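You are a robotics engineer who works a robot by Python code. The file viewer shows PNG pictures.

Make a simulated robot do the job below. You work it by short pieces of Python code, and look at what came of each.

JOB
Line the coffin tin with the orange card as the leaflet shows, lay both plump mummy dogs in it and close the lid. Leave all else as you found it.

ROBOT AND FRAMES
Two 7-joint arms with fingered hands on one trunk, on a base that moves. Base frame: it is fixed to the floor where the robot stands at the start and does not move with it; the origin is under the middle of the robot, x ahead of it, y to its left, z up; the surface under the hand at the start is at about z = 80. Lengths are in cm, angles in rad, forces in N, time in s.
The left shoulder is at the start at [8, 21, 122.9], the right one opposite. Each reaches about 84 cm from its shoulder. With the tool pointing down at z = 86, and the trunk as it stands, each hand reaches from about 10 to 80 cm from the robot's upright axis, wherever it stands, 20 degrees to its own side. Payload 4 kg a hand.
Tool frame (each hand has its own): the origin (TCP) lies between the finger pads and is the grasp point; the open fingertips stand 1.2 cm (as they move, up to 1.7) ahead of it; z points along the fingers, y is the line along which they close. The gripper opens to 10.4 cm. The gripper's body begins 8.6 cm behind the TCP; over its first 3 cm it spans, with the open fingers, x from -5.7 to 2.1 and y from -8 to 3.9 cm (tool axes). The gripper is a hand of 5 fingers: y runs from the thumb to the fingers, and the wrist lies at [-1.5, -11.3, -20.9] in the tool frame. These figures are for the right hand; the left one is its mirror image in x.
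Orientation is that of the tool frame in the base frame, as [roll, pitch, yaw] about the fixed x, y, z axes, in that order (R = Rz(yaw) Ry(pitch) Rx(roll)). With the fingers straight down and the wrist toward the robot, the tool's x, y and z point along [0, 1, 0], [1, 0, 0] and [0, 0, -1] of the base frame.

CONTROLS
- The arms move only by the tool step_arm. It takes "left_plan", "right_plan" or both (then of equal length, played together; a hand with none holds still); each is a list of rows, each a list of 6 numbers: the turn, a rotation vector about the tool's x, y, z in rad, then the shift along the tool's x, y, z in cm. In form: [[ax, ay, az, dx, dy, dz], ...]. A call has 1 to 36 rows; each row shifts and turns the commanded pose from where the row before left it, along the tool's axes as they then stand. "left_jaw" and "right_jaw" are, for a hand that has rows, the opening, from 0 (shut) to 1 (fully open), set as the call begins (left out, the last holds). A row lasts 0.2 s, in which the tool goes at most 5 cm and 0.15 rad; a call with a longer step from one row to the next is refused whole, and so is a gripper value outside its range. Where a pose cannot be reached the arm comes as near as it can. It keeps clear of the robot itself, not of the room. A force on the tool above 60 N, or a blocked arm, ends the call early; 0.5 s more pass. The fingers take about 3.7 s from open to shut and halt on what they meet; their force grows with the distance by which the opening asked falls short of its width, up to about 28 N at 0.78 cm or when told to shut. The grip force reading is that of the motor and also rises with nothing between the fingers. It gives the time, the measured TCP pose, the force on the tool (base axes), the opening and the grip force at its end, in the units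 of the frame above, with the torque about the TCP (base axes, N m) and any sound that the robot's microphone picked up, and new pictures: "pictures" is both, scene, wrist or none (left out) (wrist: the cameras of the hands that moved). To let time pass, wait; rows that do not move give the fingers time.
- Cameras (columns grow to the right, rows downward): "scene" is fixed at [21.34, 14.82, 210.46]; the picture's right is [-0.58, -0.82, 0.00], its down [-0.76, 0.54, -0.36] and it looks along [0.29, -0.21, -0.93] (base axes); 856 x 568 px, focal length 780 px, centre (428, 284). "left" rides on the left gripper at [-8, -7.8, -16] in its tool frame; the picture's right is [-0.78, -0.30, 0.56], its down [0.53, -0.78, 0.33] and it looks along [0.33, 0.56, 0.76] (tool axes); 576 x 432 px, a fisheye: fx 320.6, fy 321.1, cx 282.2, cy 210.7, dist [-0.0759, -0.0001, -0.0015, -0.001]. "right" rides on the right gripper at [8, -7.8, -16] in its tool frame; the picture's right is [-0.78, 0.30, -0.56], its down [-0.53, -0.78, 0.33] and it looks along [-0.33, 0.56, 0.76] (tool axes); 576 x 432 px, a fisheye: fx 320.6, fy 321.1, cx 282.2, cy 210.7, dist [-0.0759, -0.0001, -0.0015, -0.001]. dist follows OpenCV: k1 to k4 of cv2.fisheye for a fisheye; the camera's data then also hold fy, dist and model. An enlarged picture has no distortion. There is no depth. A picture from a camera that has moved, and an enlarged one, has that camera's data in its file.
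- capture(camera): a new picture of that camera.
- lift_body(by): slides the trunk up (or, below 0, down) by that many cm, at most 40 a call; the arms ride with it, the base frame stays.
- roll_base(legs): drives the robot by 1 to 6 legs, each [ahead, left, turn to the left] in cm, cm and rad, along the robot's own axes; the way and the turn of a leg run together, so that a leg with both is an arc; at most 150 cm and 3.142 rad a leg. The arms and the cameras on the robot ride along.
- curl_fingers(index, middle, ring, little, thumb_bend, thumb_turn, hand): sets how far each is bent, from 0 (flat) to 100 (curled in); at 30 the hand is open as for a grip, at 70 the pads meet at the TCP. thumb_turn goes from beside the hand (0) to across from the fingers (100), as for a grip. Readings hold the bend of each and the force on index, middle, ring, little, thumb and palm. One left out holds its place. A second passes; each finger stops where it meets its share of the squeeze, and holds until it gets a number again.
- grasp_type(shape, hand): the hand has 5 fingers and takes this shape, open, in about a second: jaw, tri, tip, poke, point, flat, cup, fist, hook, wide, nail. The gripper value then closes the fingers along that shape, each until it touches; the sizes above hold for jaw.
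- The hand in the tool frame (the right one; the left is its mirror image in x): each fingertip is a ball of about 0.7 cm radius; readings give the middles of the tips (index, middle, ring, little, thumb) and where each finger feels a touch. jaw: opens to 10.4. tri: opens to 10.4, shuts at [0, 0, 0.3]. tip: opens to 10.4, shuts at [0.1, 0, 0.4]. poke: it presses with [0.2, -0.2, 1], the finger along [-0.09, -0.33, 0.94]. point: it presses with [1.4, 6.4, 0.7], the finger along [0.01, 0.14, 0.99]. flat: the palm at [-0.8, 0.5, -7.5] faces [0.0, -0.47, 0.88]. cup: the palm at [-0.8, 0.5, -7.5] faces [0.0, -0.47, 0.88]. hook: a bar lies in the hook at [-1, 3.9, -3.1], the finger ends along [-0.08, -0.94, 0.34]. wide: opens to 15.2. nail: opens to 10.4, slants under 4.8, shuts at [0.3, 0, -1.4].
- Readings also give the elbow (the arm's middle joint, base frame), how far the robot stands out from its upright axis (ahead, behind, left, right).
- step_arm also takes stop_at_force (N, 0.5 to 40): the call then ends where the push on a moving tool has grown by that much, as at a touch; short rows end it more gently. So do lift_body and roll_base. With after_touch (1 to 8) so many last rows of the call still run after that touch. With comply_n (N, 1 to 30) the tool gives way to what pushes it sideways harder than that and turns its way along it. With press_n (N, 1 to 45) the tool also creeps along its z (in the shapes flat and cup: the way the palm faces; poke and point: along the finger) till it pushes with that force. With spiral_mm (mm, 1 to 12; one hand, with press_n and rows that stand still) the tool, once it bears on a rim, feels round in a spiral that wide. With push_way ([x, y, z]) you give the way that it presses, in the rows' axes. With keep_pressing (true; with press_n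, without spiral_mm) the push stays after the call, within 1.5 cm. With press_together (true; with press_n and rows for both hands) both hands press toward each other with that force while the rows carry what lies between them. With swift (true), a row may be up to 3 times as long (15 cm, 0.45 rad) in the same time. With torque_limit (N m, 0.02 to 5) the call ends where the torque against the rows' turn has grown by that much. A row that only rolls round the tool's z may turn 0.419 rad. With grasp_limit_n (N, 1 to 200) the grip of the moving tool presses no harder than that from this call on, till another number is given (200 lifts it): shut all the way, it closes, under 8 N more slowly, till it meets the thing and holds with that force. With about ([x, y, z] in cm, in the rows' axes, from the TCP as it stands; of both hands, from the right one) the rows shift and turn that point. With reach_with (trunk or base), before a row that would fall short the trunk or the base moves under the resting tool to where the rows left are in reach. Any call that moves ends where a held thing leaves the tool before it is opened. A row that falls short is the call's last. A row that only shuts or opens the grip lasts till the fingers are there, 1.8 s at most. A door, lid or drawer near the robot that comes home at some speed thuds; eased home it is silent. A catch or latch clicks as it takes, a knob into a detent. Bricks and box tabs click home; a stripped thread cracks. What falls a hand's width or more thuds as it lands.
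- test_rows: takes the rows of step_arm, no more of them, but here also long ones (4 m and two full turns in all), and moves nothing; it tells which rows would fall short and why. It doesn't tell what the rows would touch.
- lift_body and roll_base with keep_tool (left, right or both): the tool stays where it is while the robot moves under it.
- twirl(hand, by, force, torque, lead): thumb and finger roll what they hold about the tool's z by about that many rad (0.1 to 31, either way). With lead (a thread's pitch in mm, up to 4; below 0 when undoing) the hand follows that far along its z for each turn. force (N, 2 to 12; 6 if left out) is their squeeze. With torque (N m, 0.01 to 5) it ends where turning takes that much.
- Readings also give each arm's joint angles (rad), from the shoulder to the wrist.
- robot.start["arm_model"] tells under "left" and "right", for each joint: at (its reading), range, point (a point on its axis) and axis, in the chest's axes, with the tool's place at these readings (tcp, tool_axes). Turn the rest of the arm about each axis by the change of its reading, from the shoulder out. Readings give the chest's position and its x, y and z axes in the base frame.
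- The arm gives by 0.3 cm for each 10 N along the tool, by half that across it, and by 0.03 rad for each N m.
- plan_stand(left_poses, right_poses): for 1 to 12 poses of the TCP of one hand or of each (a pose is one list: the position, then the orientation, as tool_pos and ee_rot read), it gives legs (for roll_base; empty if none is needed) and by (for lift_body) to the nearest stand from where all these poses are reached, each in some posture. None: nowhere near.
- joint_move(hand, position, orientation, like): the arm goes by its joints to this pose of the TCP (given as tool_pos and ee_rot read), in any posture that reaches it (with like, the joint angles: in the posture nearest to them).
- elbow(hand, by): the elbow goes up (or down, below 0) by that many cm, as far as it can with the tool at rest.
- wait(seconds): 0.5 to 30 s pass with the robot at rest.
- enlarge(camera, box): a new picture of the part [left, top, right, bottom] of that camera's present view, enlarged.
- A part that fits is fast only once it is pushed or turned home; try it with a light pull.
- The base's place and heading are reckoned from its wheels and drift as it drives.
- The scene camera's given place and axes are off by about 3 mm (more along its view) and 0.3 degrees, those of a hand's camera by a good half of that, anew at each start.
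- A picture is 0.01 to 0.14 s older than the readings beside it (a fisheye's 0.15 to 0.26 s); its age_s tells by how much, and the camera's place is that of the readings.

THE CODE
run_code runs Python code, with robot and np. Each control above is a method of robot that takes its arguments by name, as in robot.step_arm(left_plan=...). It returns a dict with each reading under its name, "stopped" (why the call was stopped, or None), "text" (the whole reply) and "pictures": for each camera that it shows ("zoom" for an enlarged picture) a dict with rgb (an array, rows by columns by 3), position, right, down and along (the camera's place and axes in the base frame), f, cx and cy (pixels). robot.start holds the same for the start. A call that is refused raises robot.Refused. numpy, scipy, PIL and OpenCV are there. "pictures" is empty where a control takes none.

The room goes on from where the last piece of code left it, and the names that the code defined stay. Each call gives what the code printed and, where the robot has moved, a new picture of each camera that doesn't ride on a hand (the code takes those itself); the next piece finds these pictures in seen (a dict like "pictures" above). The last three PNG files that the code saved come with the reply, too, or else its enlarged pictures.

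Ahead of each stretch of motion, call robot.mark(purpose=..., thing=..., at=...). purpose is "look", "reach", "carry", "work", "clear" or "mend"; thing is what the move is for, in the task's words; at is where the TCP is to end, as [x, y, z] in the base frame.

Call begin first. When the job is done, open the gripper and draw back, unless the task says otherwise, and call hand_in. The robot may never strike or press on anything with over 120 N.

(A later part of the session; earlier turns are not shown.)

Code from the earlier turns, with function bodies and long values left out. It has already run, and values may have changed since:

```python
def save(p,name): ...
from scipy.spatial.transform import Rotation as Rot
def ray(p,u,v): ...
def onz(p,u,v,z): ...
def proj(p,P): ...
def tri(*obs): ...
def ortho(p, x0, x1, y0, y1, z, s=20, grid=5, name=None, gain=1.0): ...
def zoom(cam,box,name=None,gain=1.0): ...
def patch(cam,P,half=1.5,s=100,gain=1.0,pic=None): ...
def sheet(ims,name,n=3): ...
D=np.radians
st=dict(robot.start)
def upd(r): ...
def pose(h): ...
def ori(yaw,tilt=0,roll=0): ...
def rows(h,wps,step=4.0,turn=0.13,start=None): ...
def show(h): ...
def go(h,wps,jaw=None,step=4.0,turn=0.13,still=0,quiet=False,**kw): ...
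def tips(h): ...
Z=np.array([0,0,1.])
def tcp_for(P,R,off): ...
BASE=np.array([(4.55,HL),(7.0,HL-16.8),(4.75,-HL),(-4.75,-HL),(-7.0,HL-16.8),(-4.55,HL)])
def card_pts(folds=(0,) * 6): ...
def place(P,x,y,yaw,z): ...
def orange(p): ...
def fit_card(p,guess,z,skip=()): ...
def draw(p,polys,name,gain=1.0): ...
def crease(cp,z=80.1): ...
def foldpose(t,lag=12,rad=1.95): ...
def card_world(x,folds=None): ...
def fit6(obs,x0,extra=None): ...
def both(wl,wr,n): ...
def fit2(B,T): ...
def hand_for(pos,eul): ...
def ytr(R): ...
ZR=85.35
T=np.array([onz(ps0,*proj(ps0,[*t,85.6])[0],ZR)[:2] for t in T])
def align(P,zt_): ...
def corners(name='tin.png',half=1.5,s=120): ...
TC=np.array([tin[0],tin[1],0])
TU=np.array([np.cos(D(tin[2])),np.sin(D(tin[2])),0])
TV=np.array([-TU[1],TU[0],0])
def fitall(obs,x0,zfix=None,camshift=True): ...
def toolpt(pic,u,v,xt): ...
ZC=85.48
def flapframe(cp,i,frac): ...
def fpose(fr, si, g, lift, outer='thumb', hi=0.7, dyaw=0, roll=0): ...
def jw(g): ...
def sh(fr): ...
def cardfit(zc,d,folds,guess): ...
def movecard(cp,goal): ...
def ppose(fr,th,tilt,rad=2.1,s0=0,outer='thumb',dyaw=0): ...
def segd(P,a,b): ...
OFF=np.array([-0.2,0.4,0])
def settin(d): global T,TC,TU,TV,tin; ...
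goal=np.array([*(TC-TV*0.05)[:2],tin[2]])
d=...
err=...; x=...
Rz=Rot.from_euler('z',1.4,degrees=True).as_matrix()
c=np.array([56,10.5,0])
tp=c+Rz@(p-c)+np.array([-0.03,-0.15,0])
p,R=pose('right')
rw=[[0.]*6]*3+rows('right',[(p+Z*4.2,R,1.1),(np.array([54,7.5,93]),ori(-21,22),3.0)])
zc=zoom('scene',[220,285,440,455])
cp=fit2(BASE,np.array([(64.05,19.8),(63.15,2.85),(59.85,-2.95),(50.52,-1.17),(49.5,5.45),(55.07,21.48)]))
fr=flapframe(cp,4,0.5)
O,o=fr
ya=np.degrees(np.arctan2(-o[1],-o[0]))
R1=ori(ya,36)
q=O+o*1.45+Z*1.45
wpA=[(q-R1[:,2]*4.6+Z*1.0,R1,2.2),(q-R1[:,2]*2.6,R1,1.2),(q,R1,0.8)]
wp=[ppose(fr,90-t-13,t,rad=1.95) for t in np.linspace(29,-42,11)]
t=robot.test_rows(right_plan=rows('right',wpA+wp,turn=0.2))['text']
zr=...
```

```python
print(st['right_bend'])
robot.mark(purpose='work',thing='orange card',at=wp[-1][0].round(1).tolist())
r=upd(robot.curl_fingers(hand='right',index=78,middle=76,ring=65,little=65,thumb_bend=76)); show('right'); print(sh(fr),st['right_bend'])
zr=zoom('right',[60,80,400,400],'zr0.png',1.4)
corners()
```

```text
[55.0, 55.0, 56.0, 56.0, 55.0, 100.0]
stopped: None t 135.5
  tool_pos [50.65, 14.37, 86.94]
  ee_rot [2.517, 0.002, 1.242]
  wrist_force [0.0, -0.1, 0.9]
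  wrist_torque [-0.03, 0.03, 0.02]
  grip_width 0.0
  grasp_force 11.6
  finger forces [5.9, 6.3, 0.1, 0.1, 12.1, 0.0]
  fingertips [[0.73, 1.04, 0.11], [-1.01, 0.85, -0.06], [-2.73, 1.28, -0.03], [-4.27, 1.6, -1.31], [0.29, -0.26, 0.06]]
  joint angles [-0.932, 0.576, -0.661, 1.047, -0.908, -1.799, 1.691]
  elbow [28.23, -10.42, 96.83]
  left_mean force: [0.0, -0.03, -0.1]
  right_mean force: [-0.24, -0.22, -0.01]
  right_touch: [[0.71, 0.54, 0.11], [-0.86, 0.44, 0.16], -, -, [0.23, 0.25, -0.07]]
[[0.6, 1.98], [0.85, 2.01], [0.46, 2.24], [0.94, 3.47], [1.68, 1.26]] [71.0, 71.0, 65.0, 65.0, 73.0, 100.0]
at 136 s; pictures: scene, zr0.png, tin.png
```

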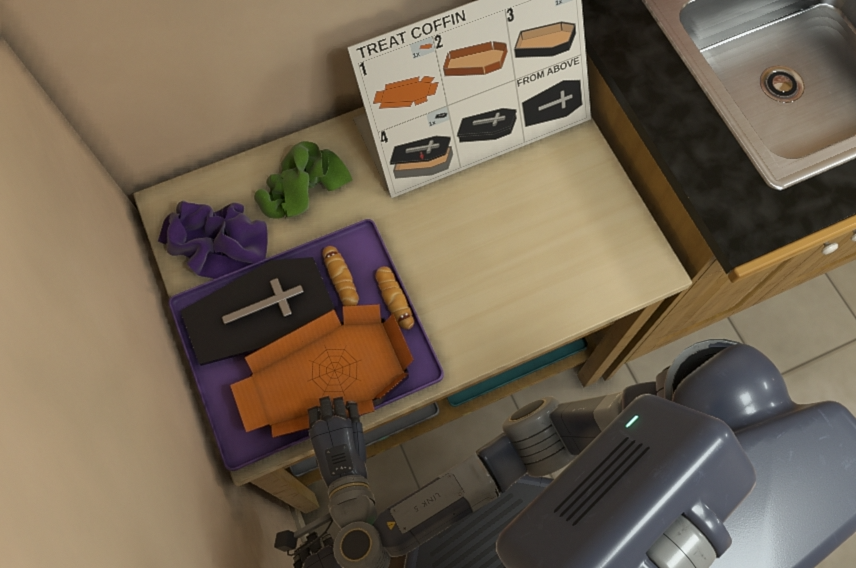

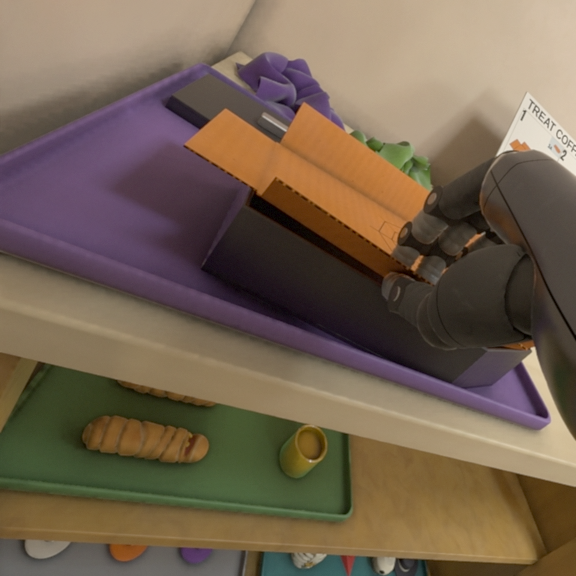

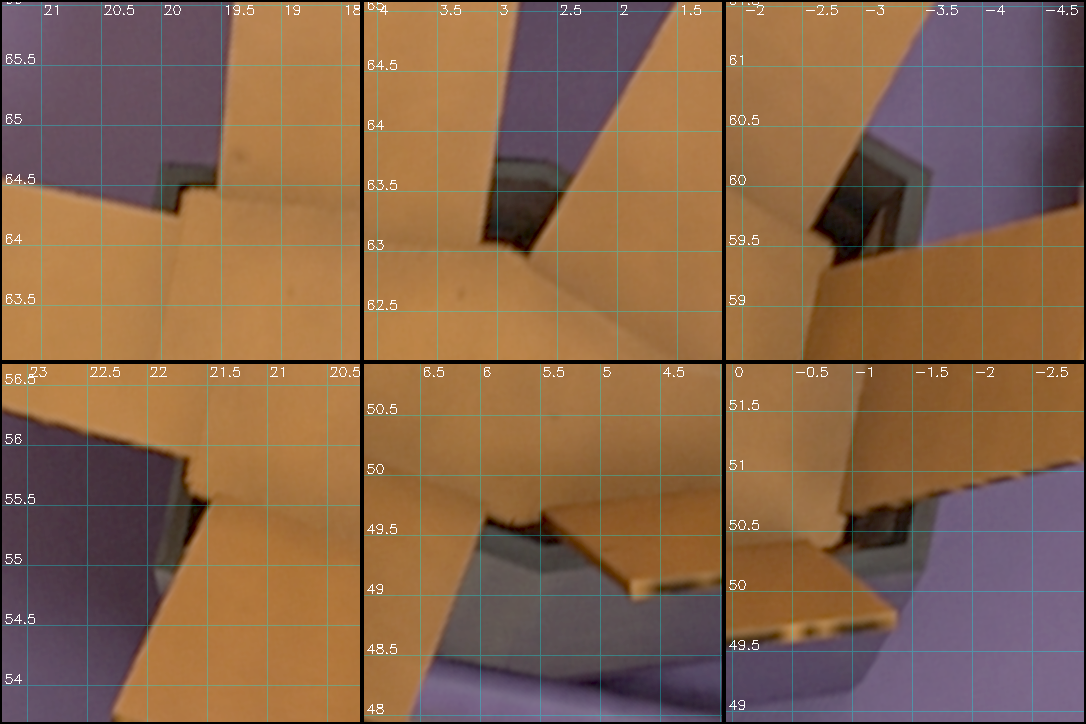

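```python
def ppose2(fr,th,tilt,rad,s0=0,h0=0,dyaw=0,pin=(0,0.35,0.05)):
    O,o=fr; R=ori(np.degrees(np.arctan2(-o[1],-o[0]))+dyaw,tilt)
    return O+o*(s0+rad*np.cos(D(th)))+Z*(h0+rad*np.sin(D(th)))-R@np.array(pin),R
wp=[ppose2(fr,50+65*k,36-79*k,1.85,s0=0.0,h0=0.1,dyaw=2.0*min(1,2*k)) for k in np.linspace(0,1,12)[1:]]
r=go('right',wp,still=2); print(sh(fr))
zr=zoom('right',[0,0,400,400],'zr0.png',1.4)
zc=zoom('scene',[220,285,440,455]); draw(zc,[(np.c_[T,np.full(6,ZR)],(0,255,255))],'c.png',1.3)
corners()
```

```text
stopped: None t 138.5
  tool_pos [52.68, 13.66, 87.42]
  ee_rot [-2.399, -0.004, 1.274]
  wrist_force [1.9, -0.9, 1.8]
  wrist_torque [0.0, -0.11, 0.07]
  grip_width 0.0
  grasp_force 16.2
  finger forces [8.0, 9.5, 0.0, 0.0, 15.5, 0.0]
  fingertips [[0.75, 1.04, 0.11], [-1.04, 1.14, -0.09], [-2.73, 1.28, -0.03], [-4.27, 1.6, -1.31], [0.09, -0.11, 0.0]]
  joint angles [-0.663, 0.874, -0.04, 0.92, 0.12, -1.841, 1.016]
  elbow [35.57, -8.43, 102.27]
  left_mean force: [-0.04, 0.08, 0.09]
  right_mean force: [1.87, -1.24, 0.73]
  right_touch: [[0.7, 0.59, 0.21], [-1.07, 0.66, 0.42], -, -, [0.21, 0.38, -0.13]]
[[-1.3, 1.16], [-1.59, 1.23], [-1.71, 1.09], [-2.88, 1.81], [-0.56, 2.01]]
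at 139 s; pictures: scene, zr0.png, c.png, tin.png
```

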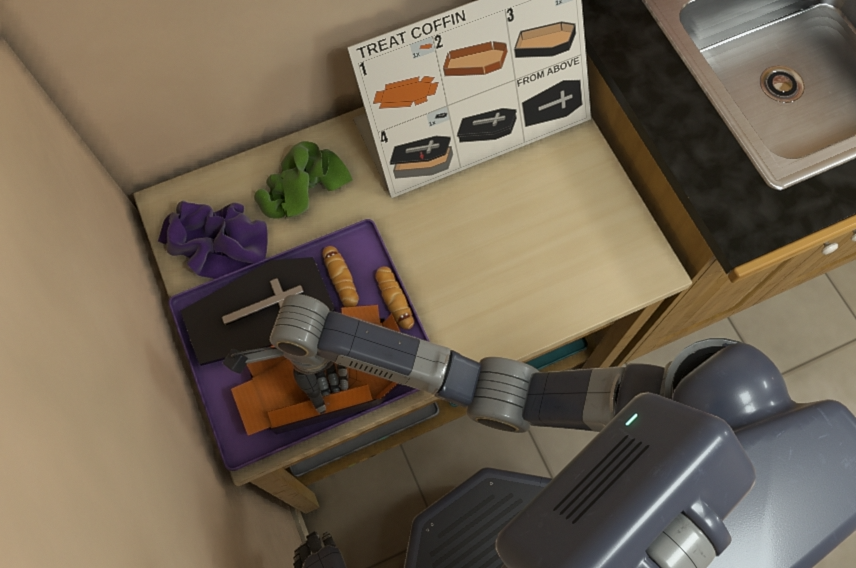

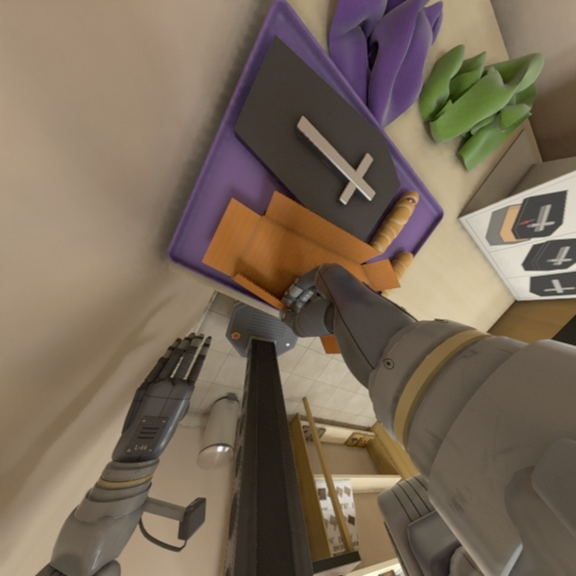

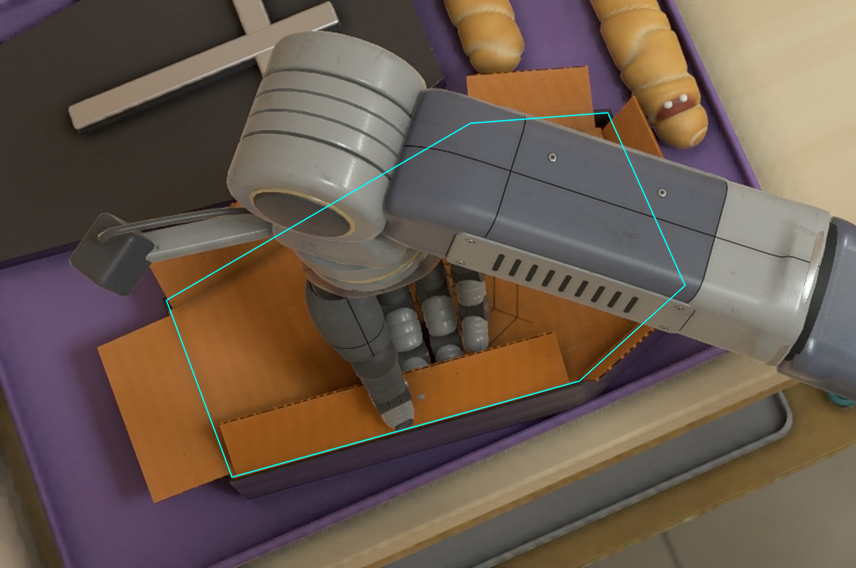

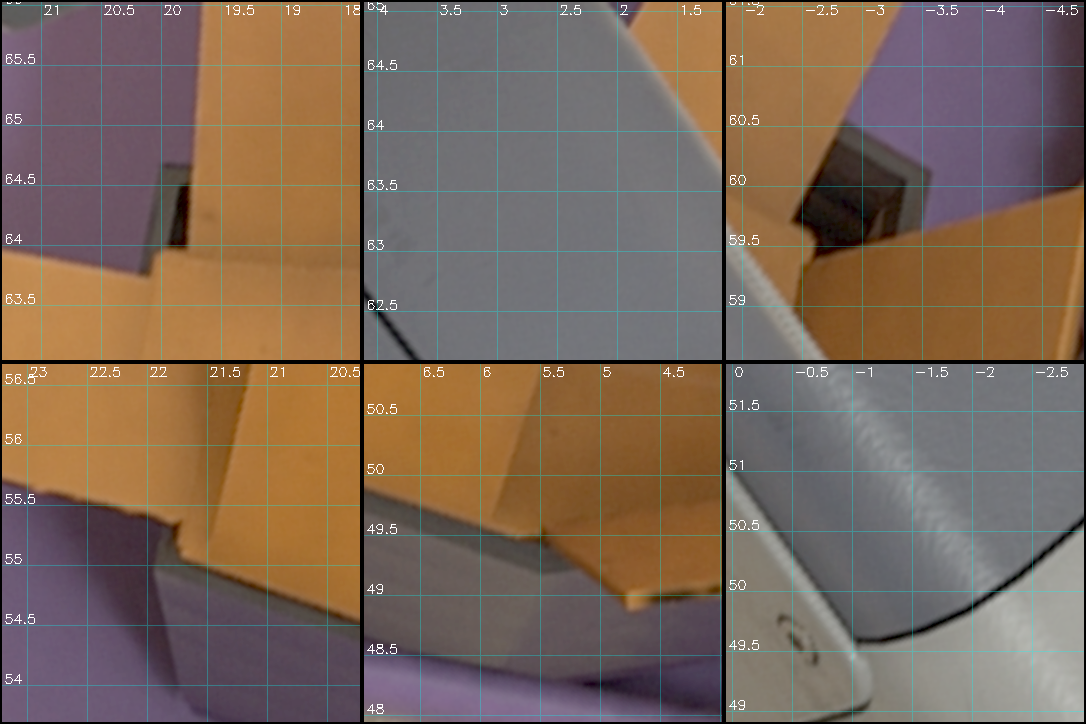

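```python
wp=[]
for k in np.linspace(0,1,8)[1:]:
    q,Q=ppose2(fr,115-35*k,-43+48*k,1.85,s0=-0.1*k,h0=0.1-0.1*k,dyaw=1.7); wp.append((q-TV*0.5*max(0,2*k-1),Q))
robot.mark(purpose='carry',thing='orange card',at=wp[-1][0].round(1).tolist())
r=go('right',wp,still=2); print(sh(fr))
zr=zoom('right',[60,80,400,400],'zr0.png',1.4)
zc=zoom('scene',[220,285,440,455]); draw(zc,[(np.c_[T,np.full(6,ZR)],(0,255,255))],'c.png',1.3)
corners()
```

```text
stopped: None t 140.5
  tool_pos [51.3, 13.69, 87.27]
  ee_rot [3.059, 0.004, 1.262]
  wrist_force [1.0, 1.3, -0.6]
  wrist_torque [-0.03, 0.01, 0.05]
  grip_width 0.0
  grasp_force 15.1
  finger forces [7.9, 7.0, 0.0, 0.1, 14.8, 0.0]
  fingertips [[0.75, 1.04, 0.11], [-1.04, 1.14, -0.09], [-2.73, 1.28, -0.03], [-4.27, 1.6, -1.31], [0.15, 0.07, 0.0]]
  joint angles [-0.796, 0.611, -0.452, 1.293, -0.482, -1.768, 1.372]
  elbow [29.77, -10.91, 97.4]
  left_mean force: [0.01, -0.5, -0.06]
  right_mean force: [-0.15, 0.34, 0.4]
  right_touch: [[0.64, 0.75, 0.19], [-1.05, 0.57, 0.12], -, -, [0.23, 0.54, 0.0]]
[[-0.35, 1.76], [-0.49, 1.98], [-0.67, 1.94], [-0.93, 3.24], [0.6, 1.8]]
at 141 s; pictures: scene, zr0.png, c.png, tin.png
```

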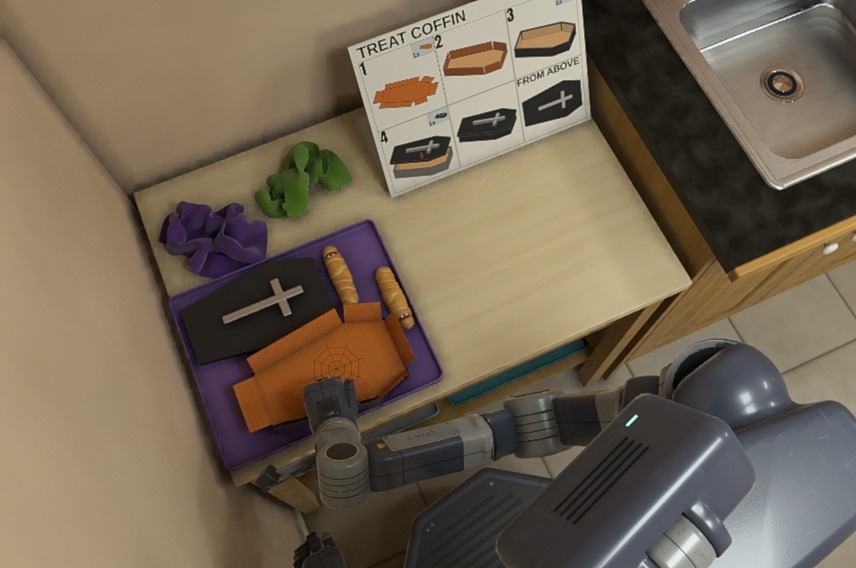

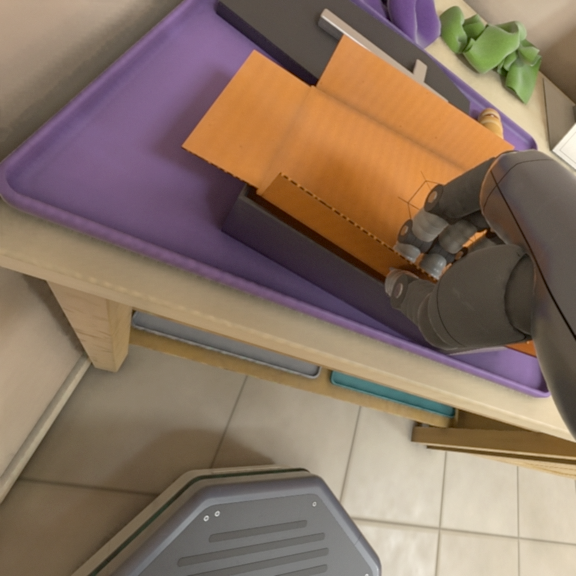

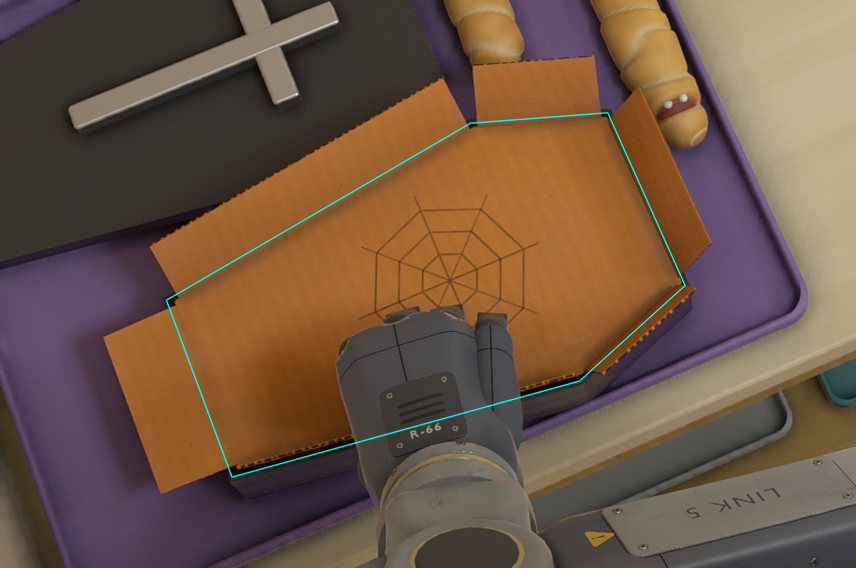

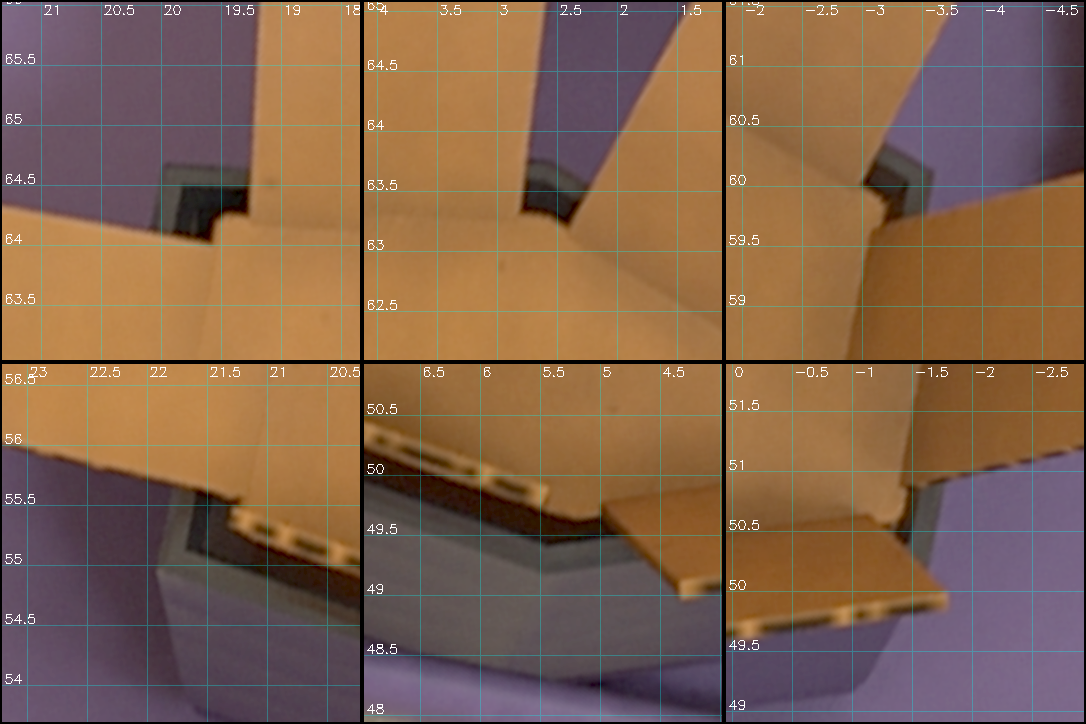

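```python
p,R=pose('right')
robot.mark(purpose='clear',thing='orange card',at=(p+Z*5).round(1).tolist())
R1=R@Rot.from_euler('x',-8,degrees=True).as_matrix(); p1=p-Z*0.35+o*0.27+TV*0.05
upd(robot.step_arm(right_plan=rows('right',[(p1,R1)],step=0.2,turn=0.06))); print(st['right_wrist_force'])
p,R=pose('right')
rw=[[0.]*6]*3+rows('right',[(p+Z*4.5+o*0.5,R,1.2)])
r=upd(robot.step_arm(right_plan=rw,right_jaw=0.55)); show('right')
zc=zoom('scene',[220,285,440,455]); draw(zc,[(np.c_[T,np.full(6,ZR)],(0,255,255))],'c.png',1.3)
corners()
```

```text
[-0.4, 0.7, -0.1]
stopped: None t 144.5
  tool_pos [50.71, 14.01, 91.5]
  ee_rot [2.924, 0.004, 1.264]
  wrist_force [0.0, -0.5, -0.2]
  wrist_torque [0.02, -0.02, 0.03]
  grip_width 5.67
  grasp_force 0.0
  finger forces [0.0, 0.1, 0.1, 0.1, 0.0, 0.1]
  fingertips [[0.53, 3.6, 0.43], [-1.09, 3.62, 0.43], [-2.67, 3.57, -0.06], [-4.26, 3.72, -1.19], [-0.05, -3.61, 0.31]]
  joint angles [-0.833, 0.639, -0.508, 1.349, -0.599, -1.862, 1.365]
  elbow [29.99, -10.08, 97.75]
at 145 s; pictures: scene, c.png, tin.png
```

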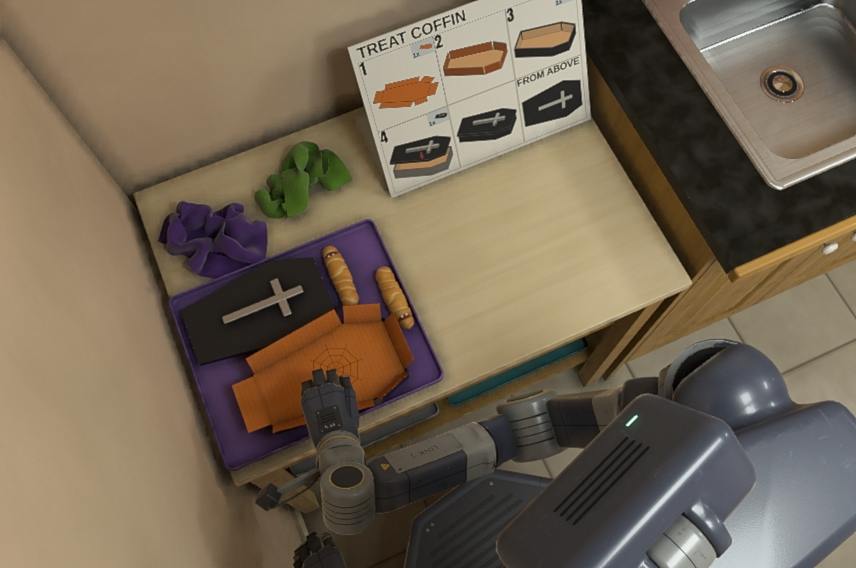

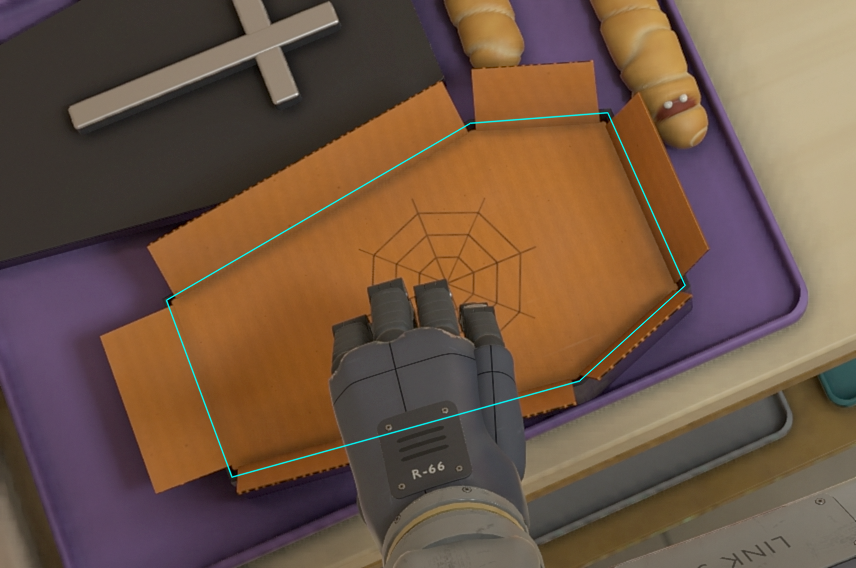

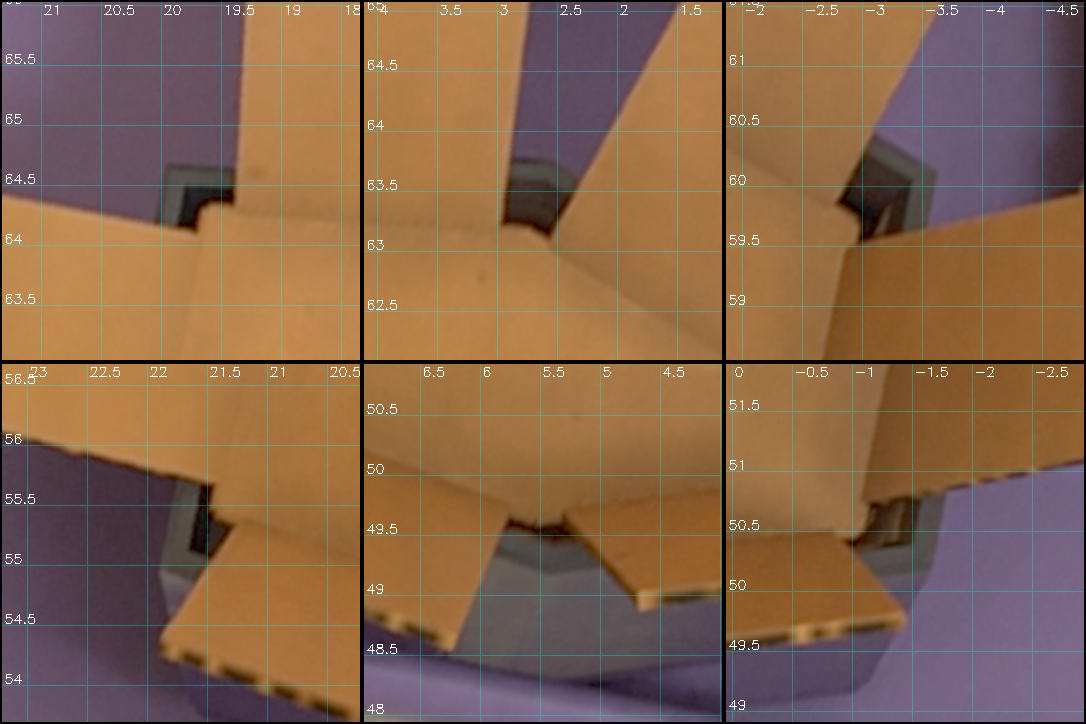

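```python
settin({0:(64.49,19.83),2:(60.05,-3.39),3:(50.39,-1.47),4:(49.42,5.42),5:(55.09,21.66)})
P0=TC+OFF-TU*0.5+TV*0.1
robot.mark(purpose='reach',thing='orange card',at=(P0+Z*85).round(1).tolist())
upd(robot.grasp_type(shape='wide',hand='right')); print(st['right_fingertips'],st['right_bend'])
Rp=ori(82,0,2)
wp=[(np.array([54,12,94]),ori(25,6,0)),(P0+Z*92,ori(76,0,2)),(P0+Z*86.8,Rp)]
_,rp=both(None,wp,19)
r=upd(robot.step_arm(right_plan=rp)); show('right'); tt=tips('right'); print(np.c_[(tt-TC-OFF)@TU,(tt-TC-OFF)@TV,tt[:,2]].round(2))
pr=robot.capture(camera='right')['pictures']['right']; save(pr,'r.png')
zc=zoom('scene',[220,285,440,455]); draw(zc,[(np.c_[T,np.full(6,ZR)],(0,255,255))],'c.png',1.3)
```

```text
tin [ 57.51   9.17 -11.16]
[[0.62, 8.1, -1.36], [-1.08, 8.01, -1.11], [-2.8, 7.76, -1.29], [-4.48, 7.28, -3.28], [-0.02, -8.21, -1.41]] [15.0, 18.0, 17.0, 7.0, 0.0, 100.0]
stopped: None t 149.7
  tool_pos [56.85, 9.75, 86.63]
  ee_rot [3.137, -0.031, 2.997]
  wrist_force [-0.7, 0.5, 0.4]
  wrist_torque [0.01, -0.04, -0.03]
  grip_width 15.09
  grasp_force 0.0
  finger forces [0.0, 0.0, 0.0, 0.0, 0.0, 0.1]
  fingertips [[0.63, 8.26, -1.44], [-1.01, 8.34, -1.27], [-2.88, 8.34, -1.71], [-4.58, 7.82, -3.69], [0.08, -8.25, -1.49]]
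  joint angles [-0.208, 0.634, -0.415, 1.26, 0.731, -1.398, -0.773]
  elbow [34.29, -18.68, 97.56]
[[-1.48  8.3  88.13]
 [ 0.14  8.47 87.91]
 [ 2.02  8.55 88.29]
 [ 3.81  8.12 90.21]
 [-0.1  -8.17 88.08]]
at 150 s; pictures: scene, r.png, c.png
```

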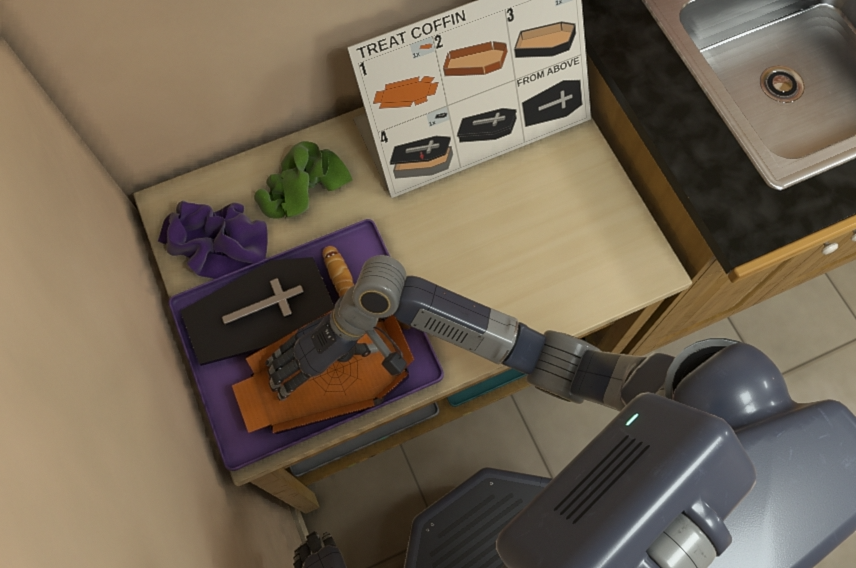

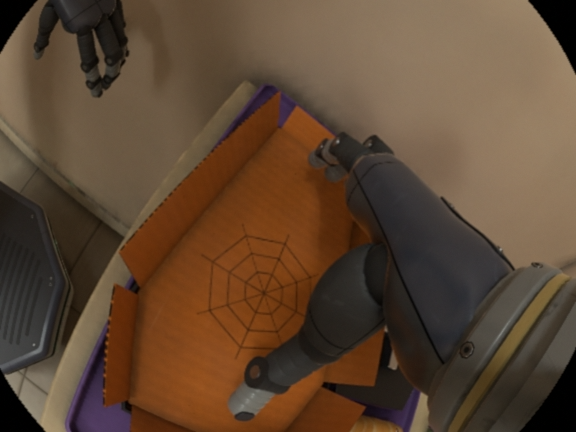

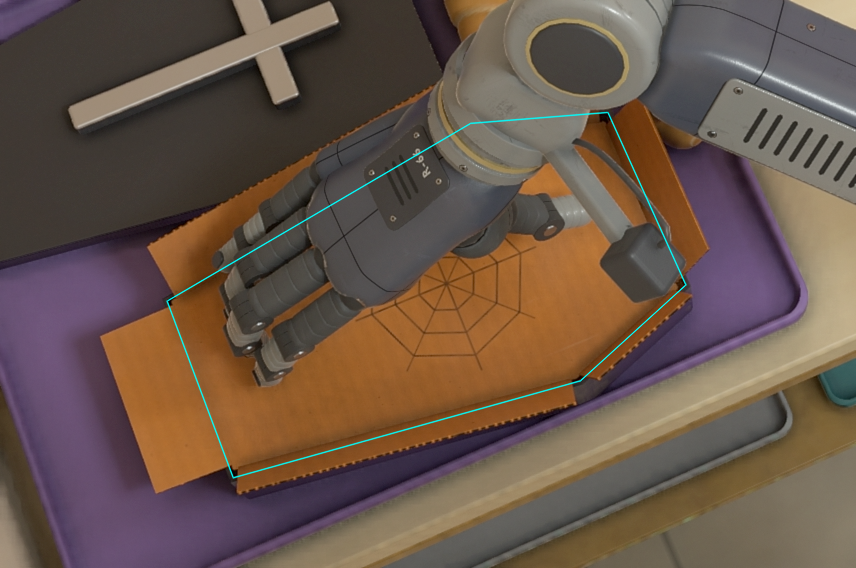

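```python
p,R=pose('right'); R=ori(82,0.8,1)
b=np.array([p[0],p[1],0])
robot.mark(purpose='work',thing='orange card',at=(b+Z*80.6).round(1).tolist())
r=go('right',[(b+Z*85.1,R,0.5),(b+Z*84.85,R,0.13),(b-TV*0.2+Z*84.7,R,0.1),(b-TV*0.2+Z*83.3,R,0.15)],stop_at_force=20); print(tips('right'))
pr=robot.capture(camera='right')['pictures']['right']; save(pr,'r.png')
zc=zoom('scene',[220,285,440,455]); draw(zc,[(np.c_[T,np.full(6,ZR)],(0,255,255))],'c.png',1.3)
corners()
```

```text
stopped: None t 154.0
  tool_pos [56.79, 9.65, 84.22]
  ee_rot [3.103, -0.011, 3.001]
  wrist_force [-0.3, -2.6, 11.5]
  wrist_torque [0.61, -0.2, -0.02]
  grip_width 15.19
  grasp_force 0.1
  finger forces [0.0, 9.2, 0.0, 0.0, 1.9, 0.1]
  fingertips [[0.63, 8.26, -1.44], [-1.11, 8.35, -1.4], [-2.88, 8.34, -1.71], [-4.58, 7.82, -3.69], [-0.05, -8.4, -1.6]]
  joint angles [-0.199, 0.579, -0.414, 1.236, 0.74, -1.312, -0.848]
  elbow [33.28, -19.31, 96.89]
  right_touch: [-, [-1.14, 8.78, -0.71], -, -, [0.0, -8.41, -0.94]]
[[57.33 17.85 85.98]
 [59.07 17.7  85.93]
 [60.82 17.43 86.22]
 [62.44 16.6  88.16]
 [55.67  1.27 85.49]]
at 154 s; pictures: scene, r.png, c.png, tin.png
```

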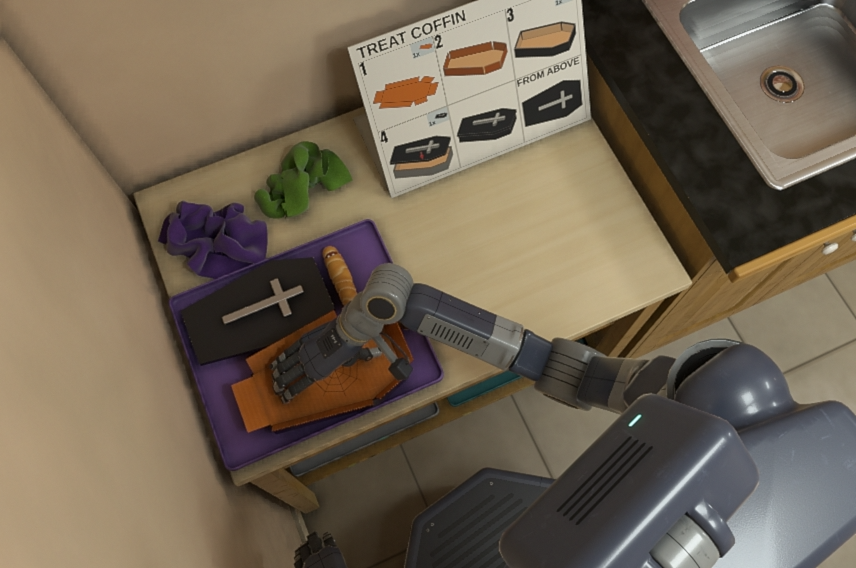

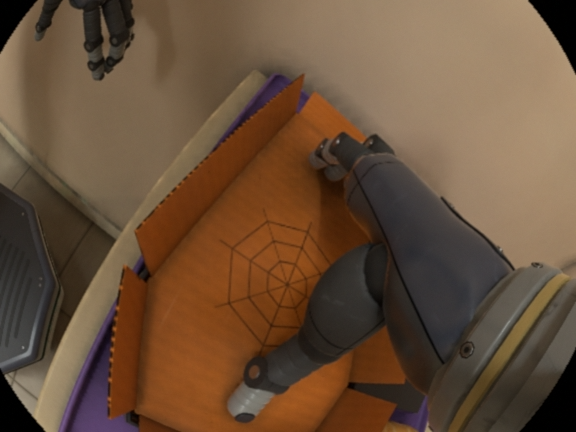

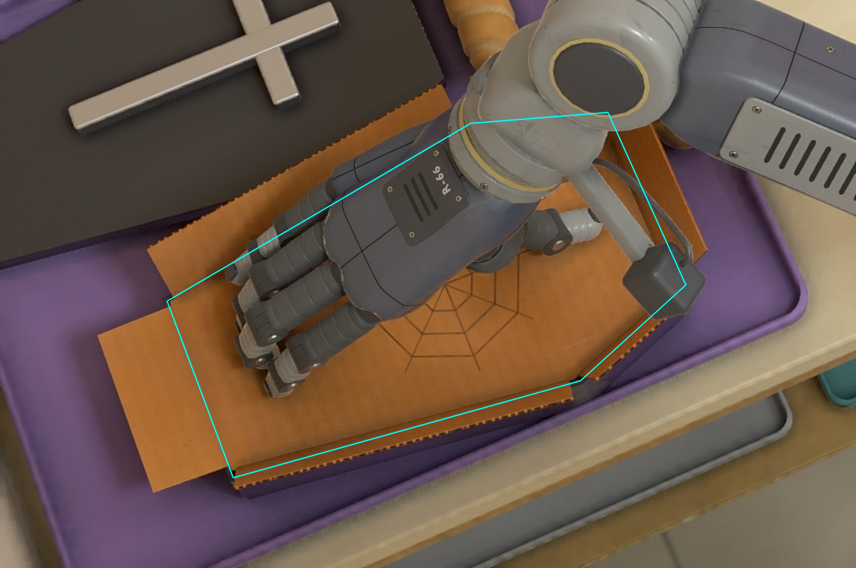

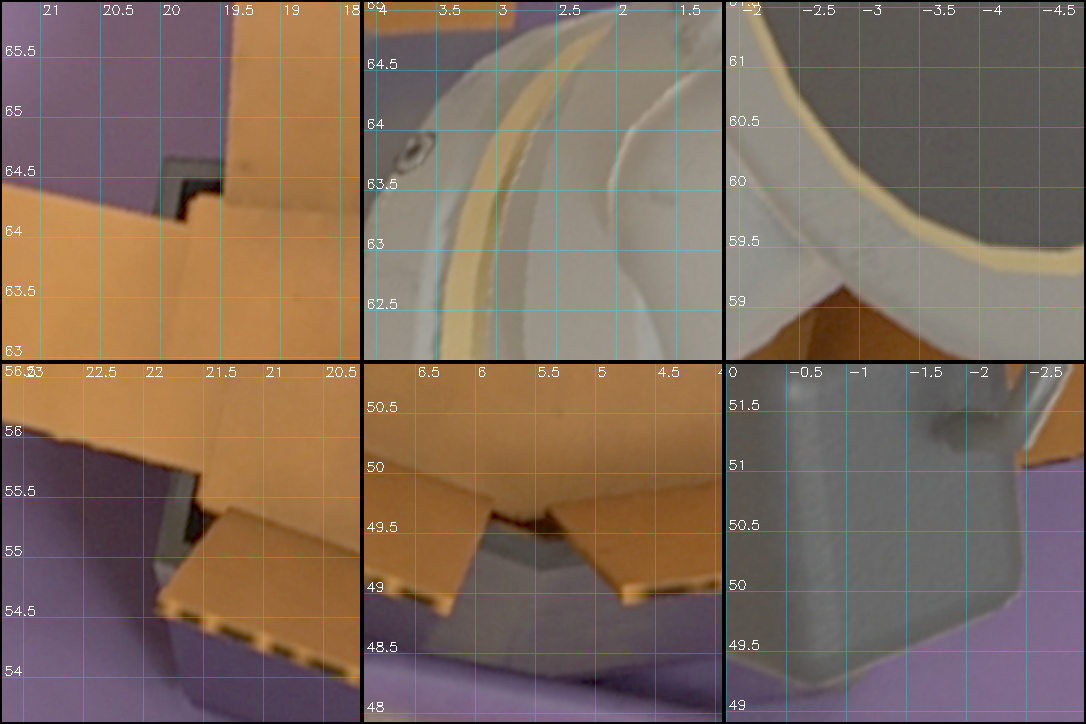

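```python
p,R=pose('right')
R1=R@Rot.from_euler('x',2.2,degrees=True).as_matrix()
r=go('right',[(p-TV*0.65+Z*0.2,R1,0.1)],stop_at_force=12); print(tips('right'))
pr=robot.capture(camera='right')['pictures']['right']; save(pr,'r.png')
zc=zoom('scene',[220,285,440,455]); draw(zc,[(np.c_[T,np.full(6,ZR)],(0,255,255))],'c.png',1.3)
corners()
```

```text
stopped: None t 156.1
  tool_pos [56.65, 9.22, 84.4]
  ee_rot [3.13, -0.007, 3.003]
  wrist_force [1.9, 2.8, 9.9]
  wrist_torque [0.76, -0.2, -0.04]
  grip_width 15.19
  grasp_force 0.1
  finger forces [0.1, 9.2, 0.0, 0.0, 0.1, 0.1]
  fingertips [[0.63, 8.26, -1.44], [-1.06, 8.59, -1.47], [-2.88, 8.34, -1.71], [-4.58, 7.82, -3.69], [-0.05, -8.4, -1.6]]
  joint angles [-0.195, 0.585, -0.422, 1.25, 0.717, -1.339, -0.829]
  elbow [33.12, -19.36, 96.8]
  right_touch: [-, [-1.02, 8.96, -0.8], -, -, -]
[[57.18 17.47 85.94]
 [58.89 17.56 85.96]
 [60.66 17.06 86.19]
 [62.29 16.29 88.15]
 [55.55  0.87 85.9 ]]
at 158 s; pictures: scene, r.png, c.png, tin.png
```

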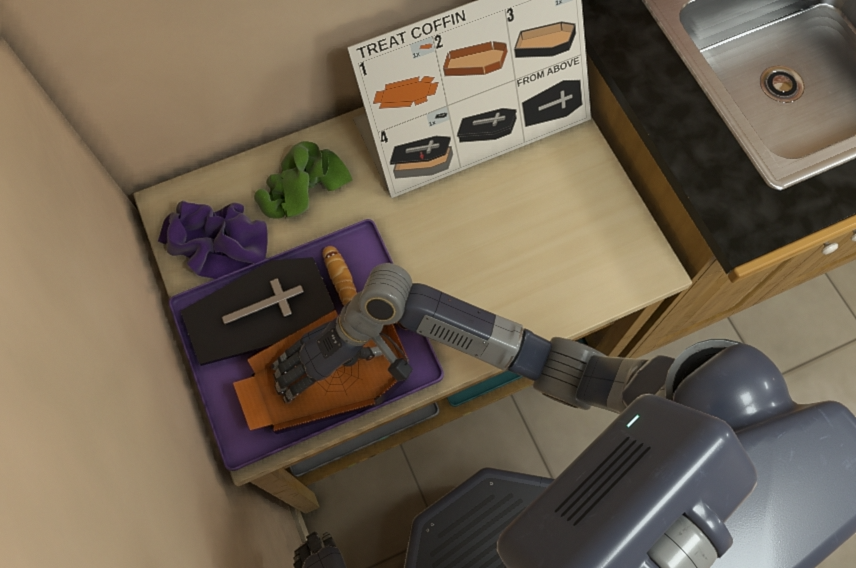

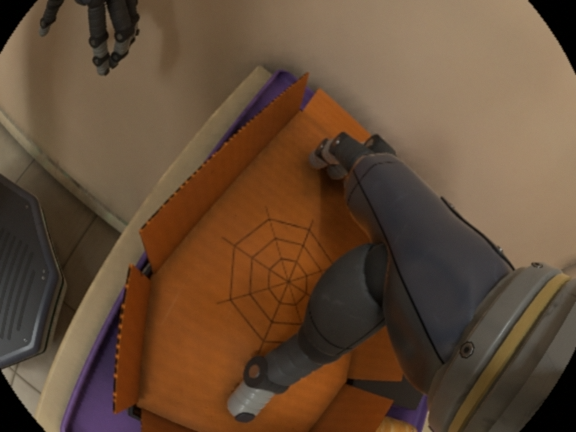

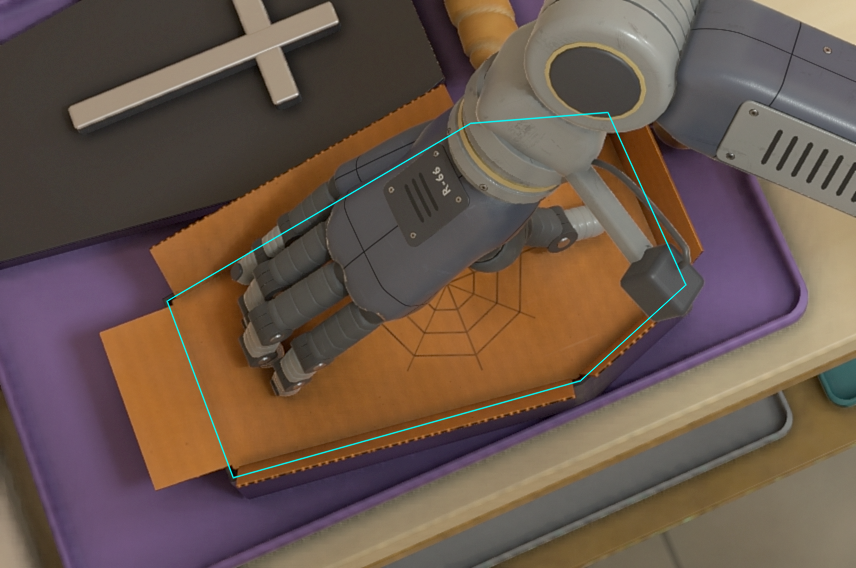

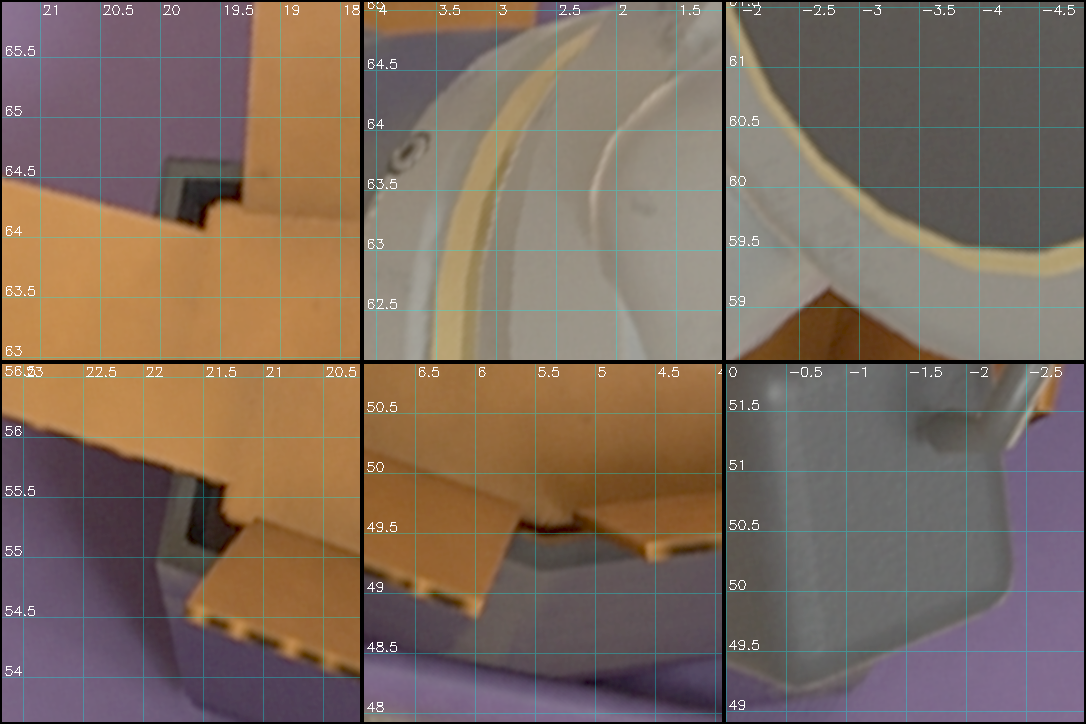

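```python
p,R=pose('right')
r=go('right',[(p-TV*0.25-Z*0.4,R,0.12),(p-TV*0.3-Z*1.3,R,0.12)],stop_at_force=16); print(tips('right'))
pr=robot.capture(camera='right')['pictures']['right']; save(pr,'r.png')
zc=zoom('scene',[220,285,440,455]); draw(zc,[(np.c_[T,np.full(6,ZR)],(0,255,255))],'c.png',1.3)
corners()
```

```text
stopped: None t 161.0
  tool_pos [56.53, 8.58, 82.68]
  ee_rot [-3.119, -0.016, 3.002]
  wrist_force [-0.6, -0.8, 1.6]
  wrist_torque [0.1, -0.04, -0.01]
  grip_width 15.14
  grasp_force 0.1
  finger forces [0.0, 1.8, 0.1, 0.0, 0.3, 0.0]
  fingertips [[0.63, 8.26, -1.44], [-1.09, 8.31, -1.25], [-2.88, 8.34, -1.71], [-4.58, 7.82, -3.69], [-0.04, -8.33, -1.52]]
  joint angles [-0.194, 0.572, -0.429, 1.22, 0.7, -1.332, -0.841]
  elbow [32.84, -19.45, 96.9]
  right_touch: [-, [-1.48, 8.72, -0.63], -, -, [0.02, -8.48, -0.79]]
[[57.08 16.87 83.94]
 [58.79 16.68 83.72]
 [60.57 16.47 84.15]
 [62.22 15.76 86.12]
 [55.44  0.36 84.39]]
at 161 s; pictures: scene, r.png, c.png, tin.png
```

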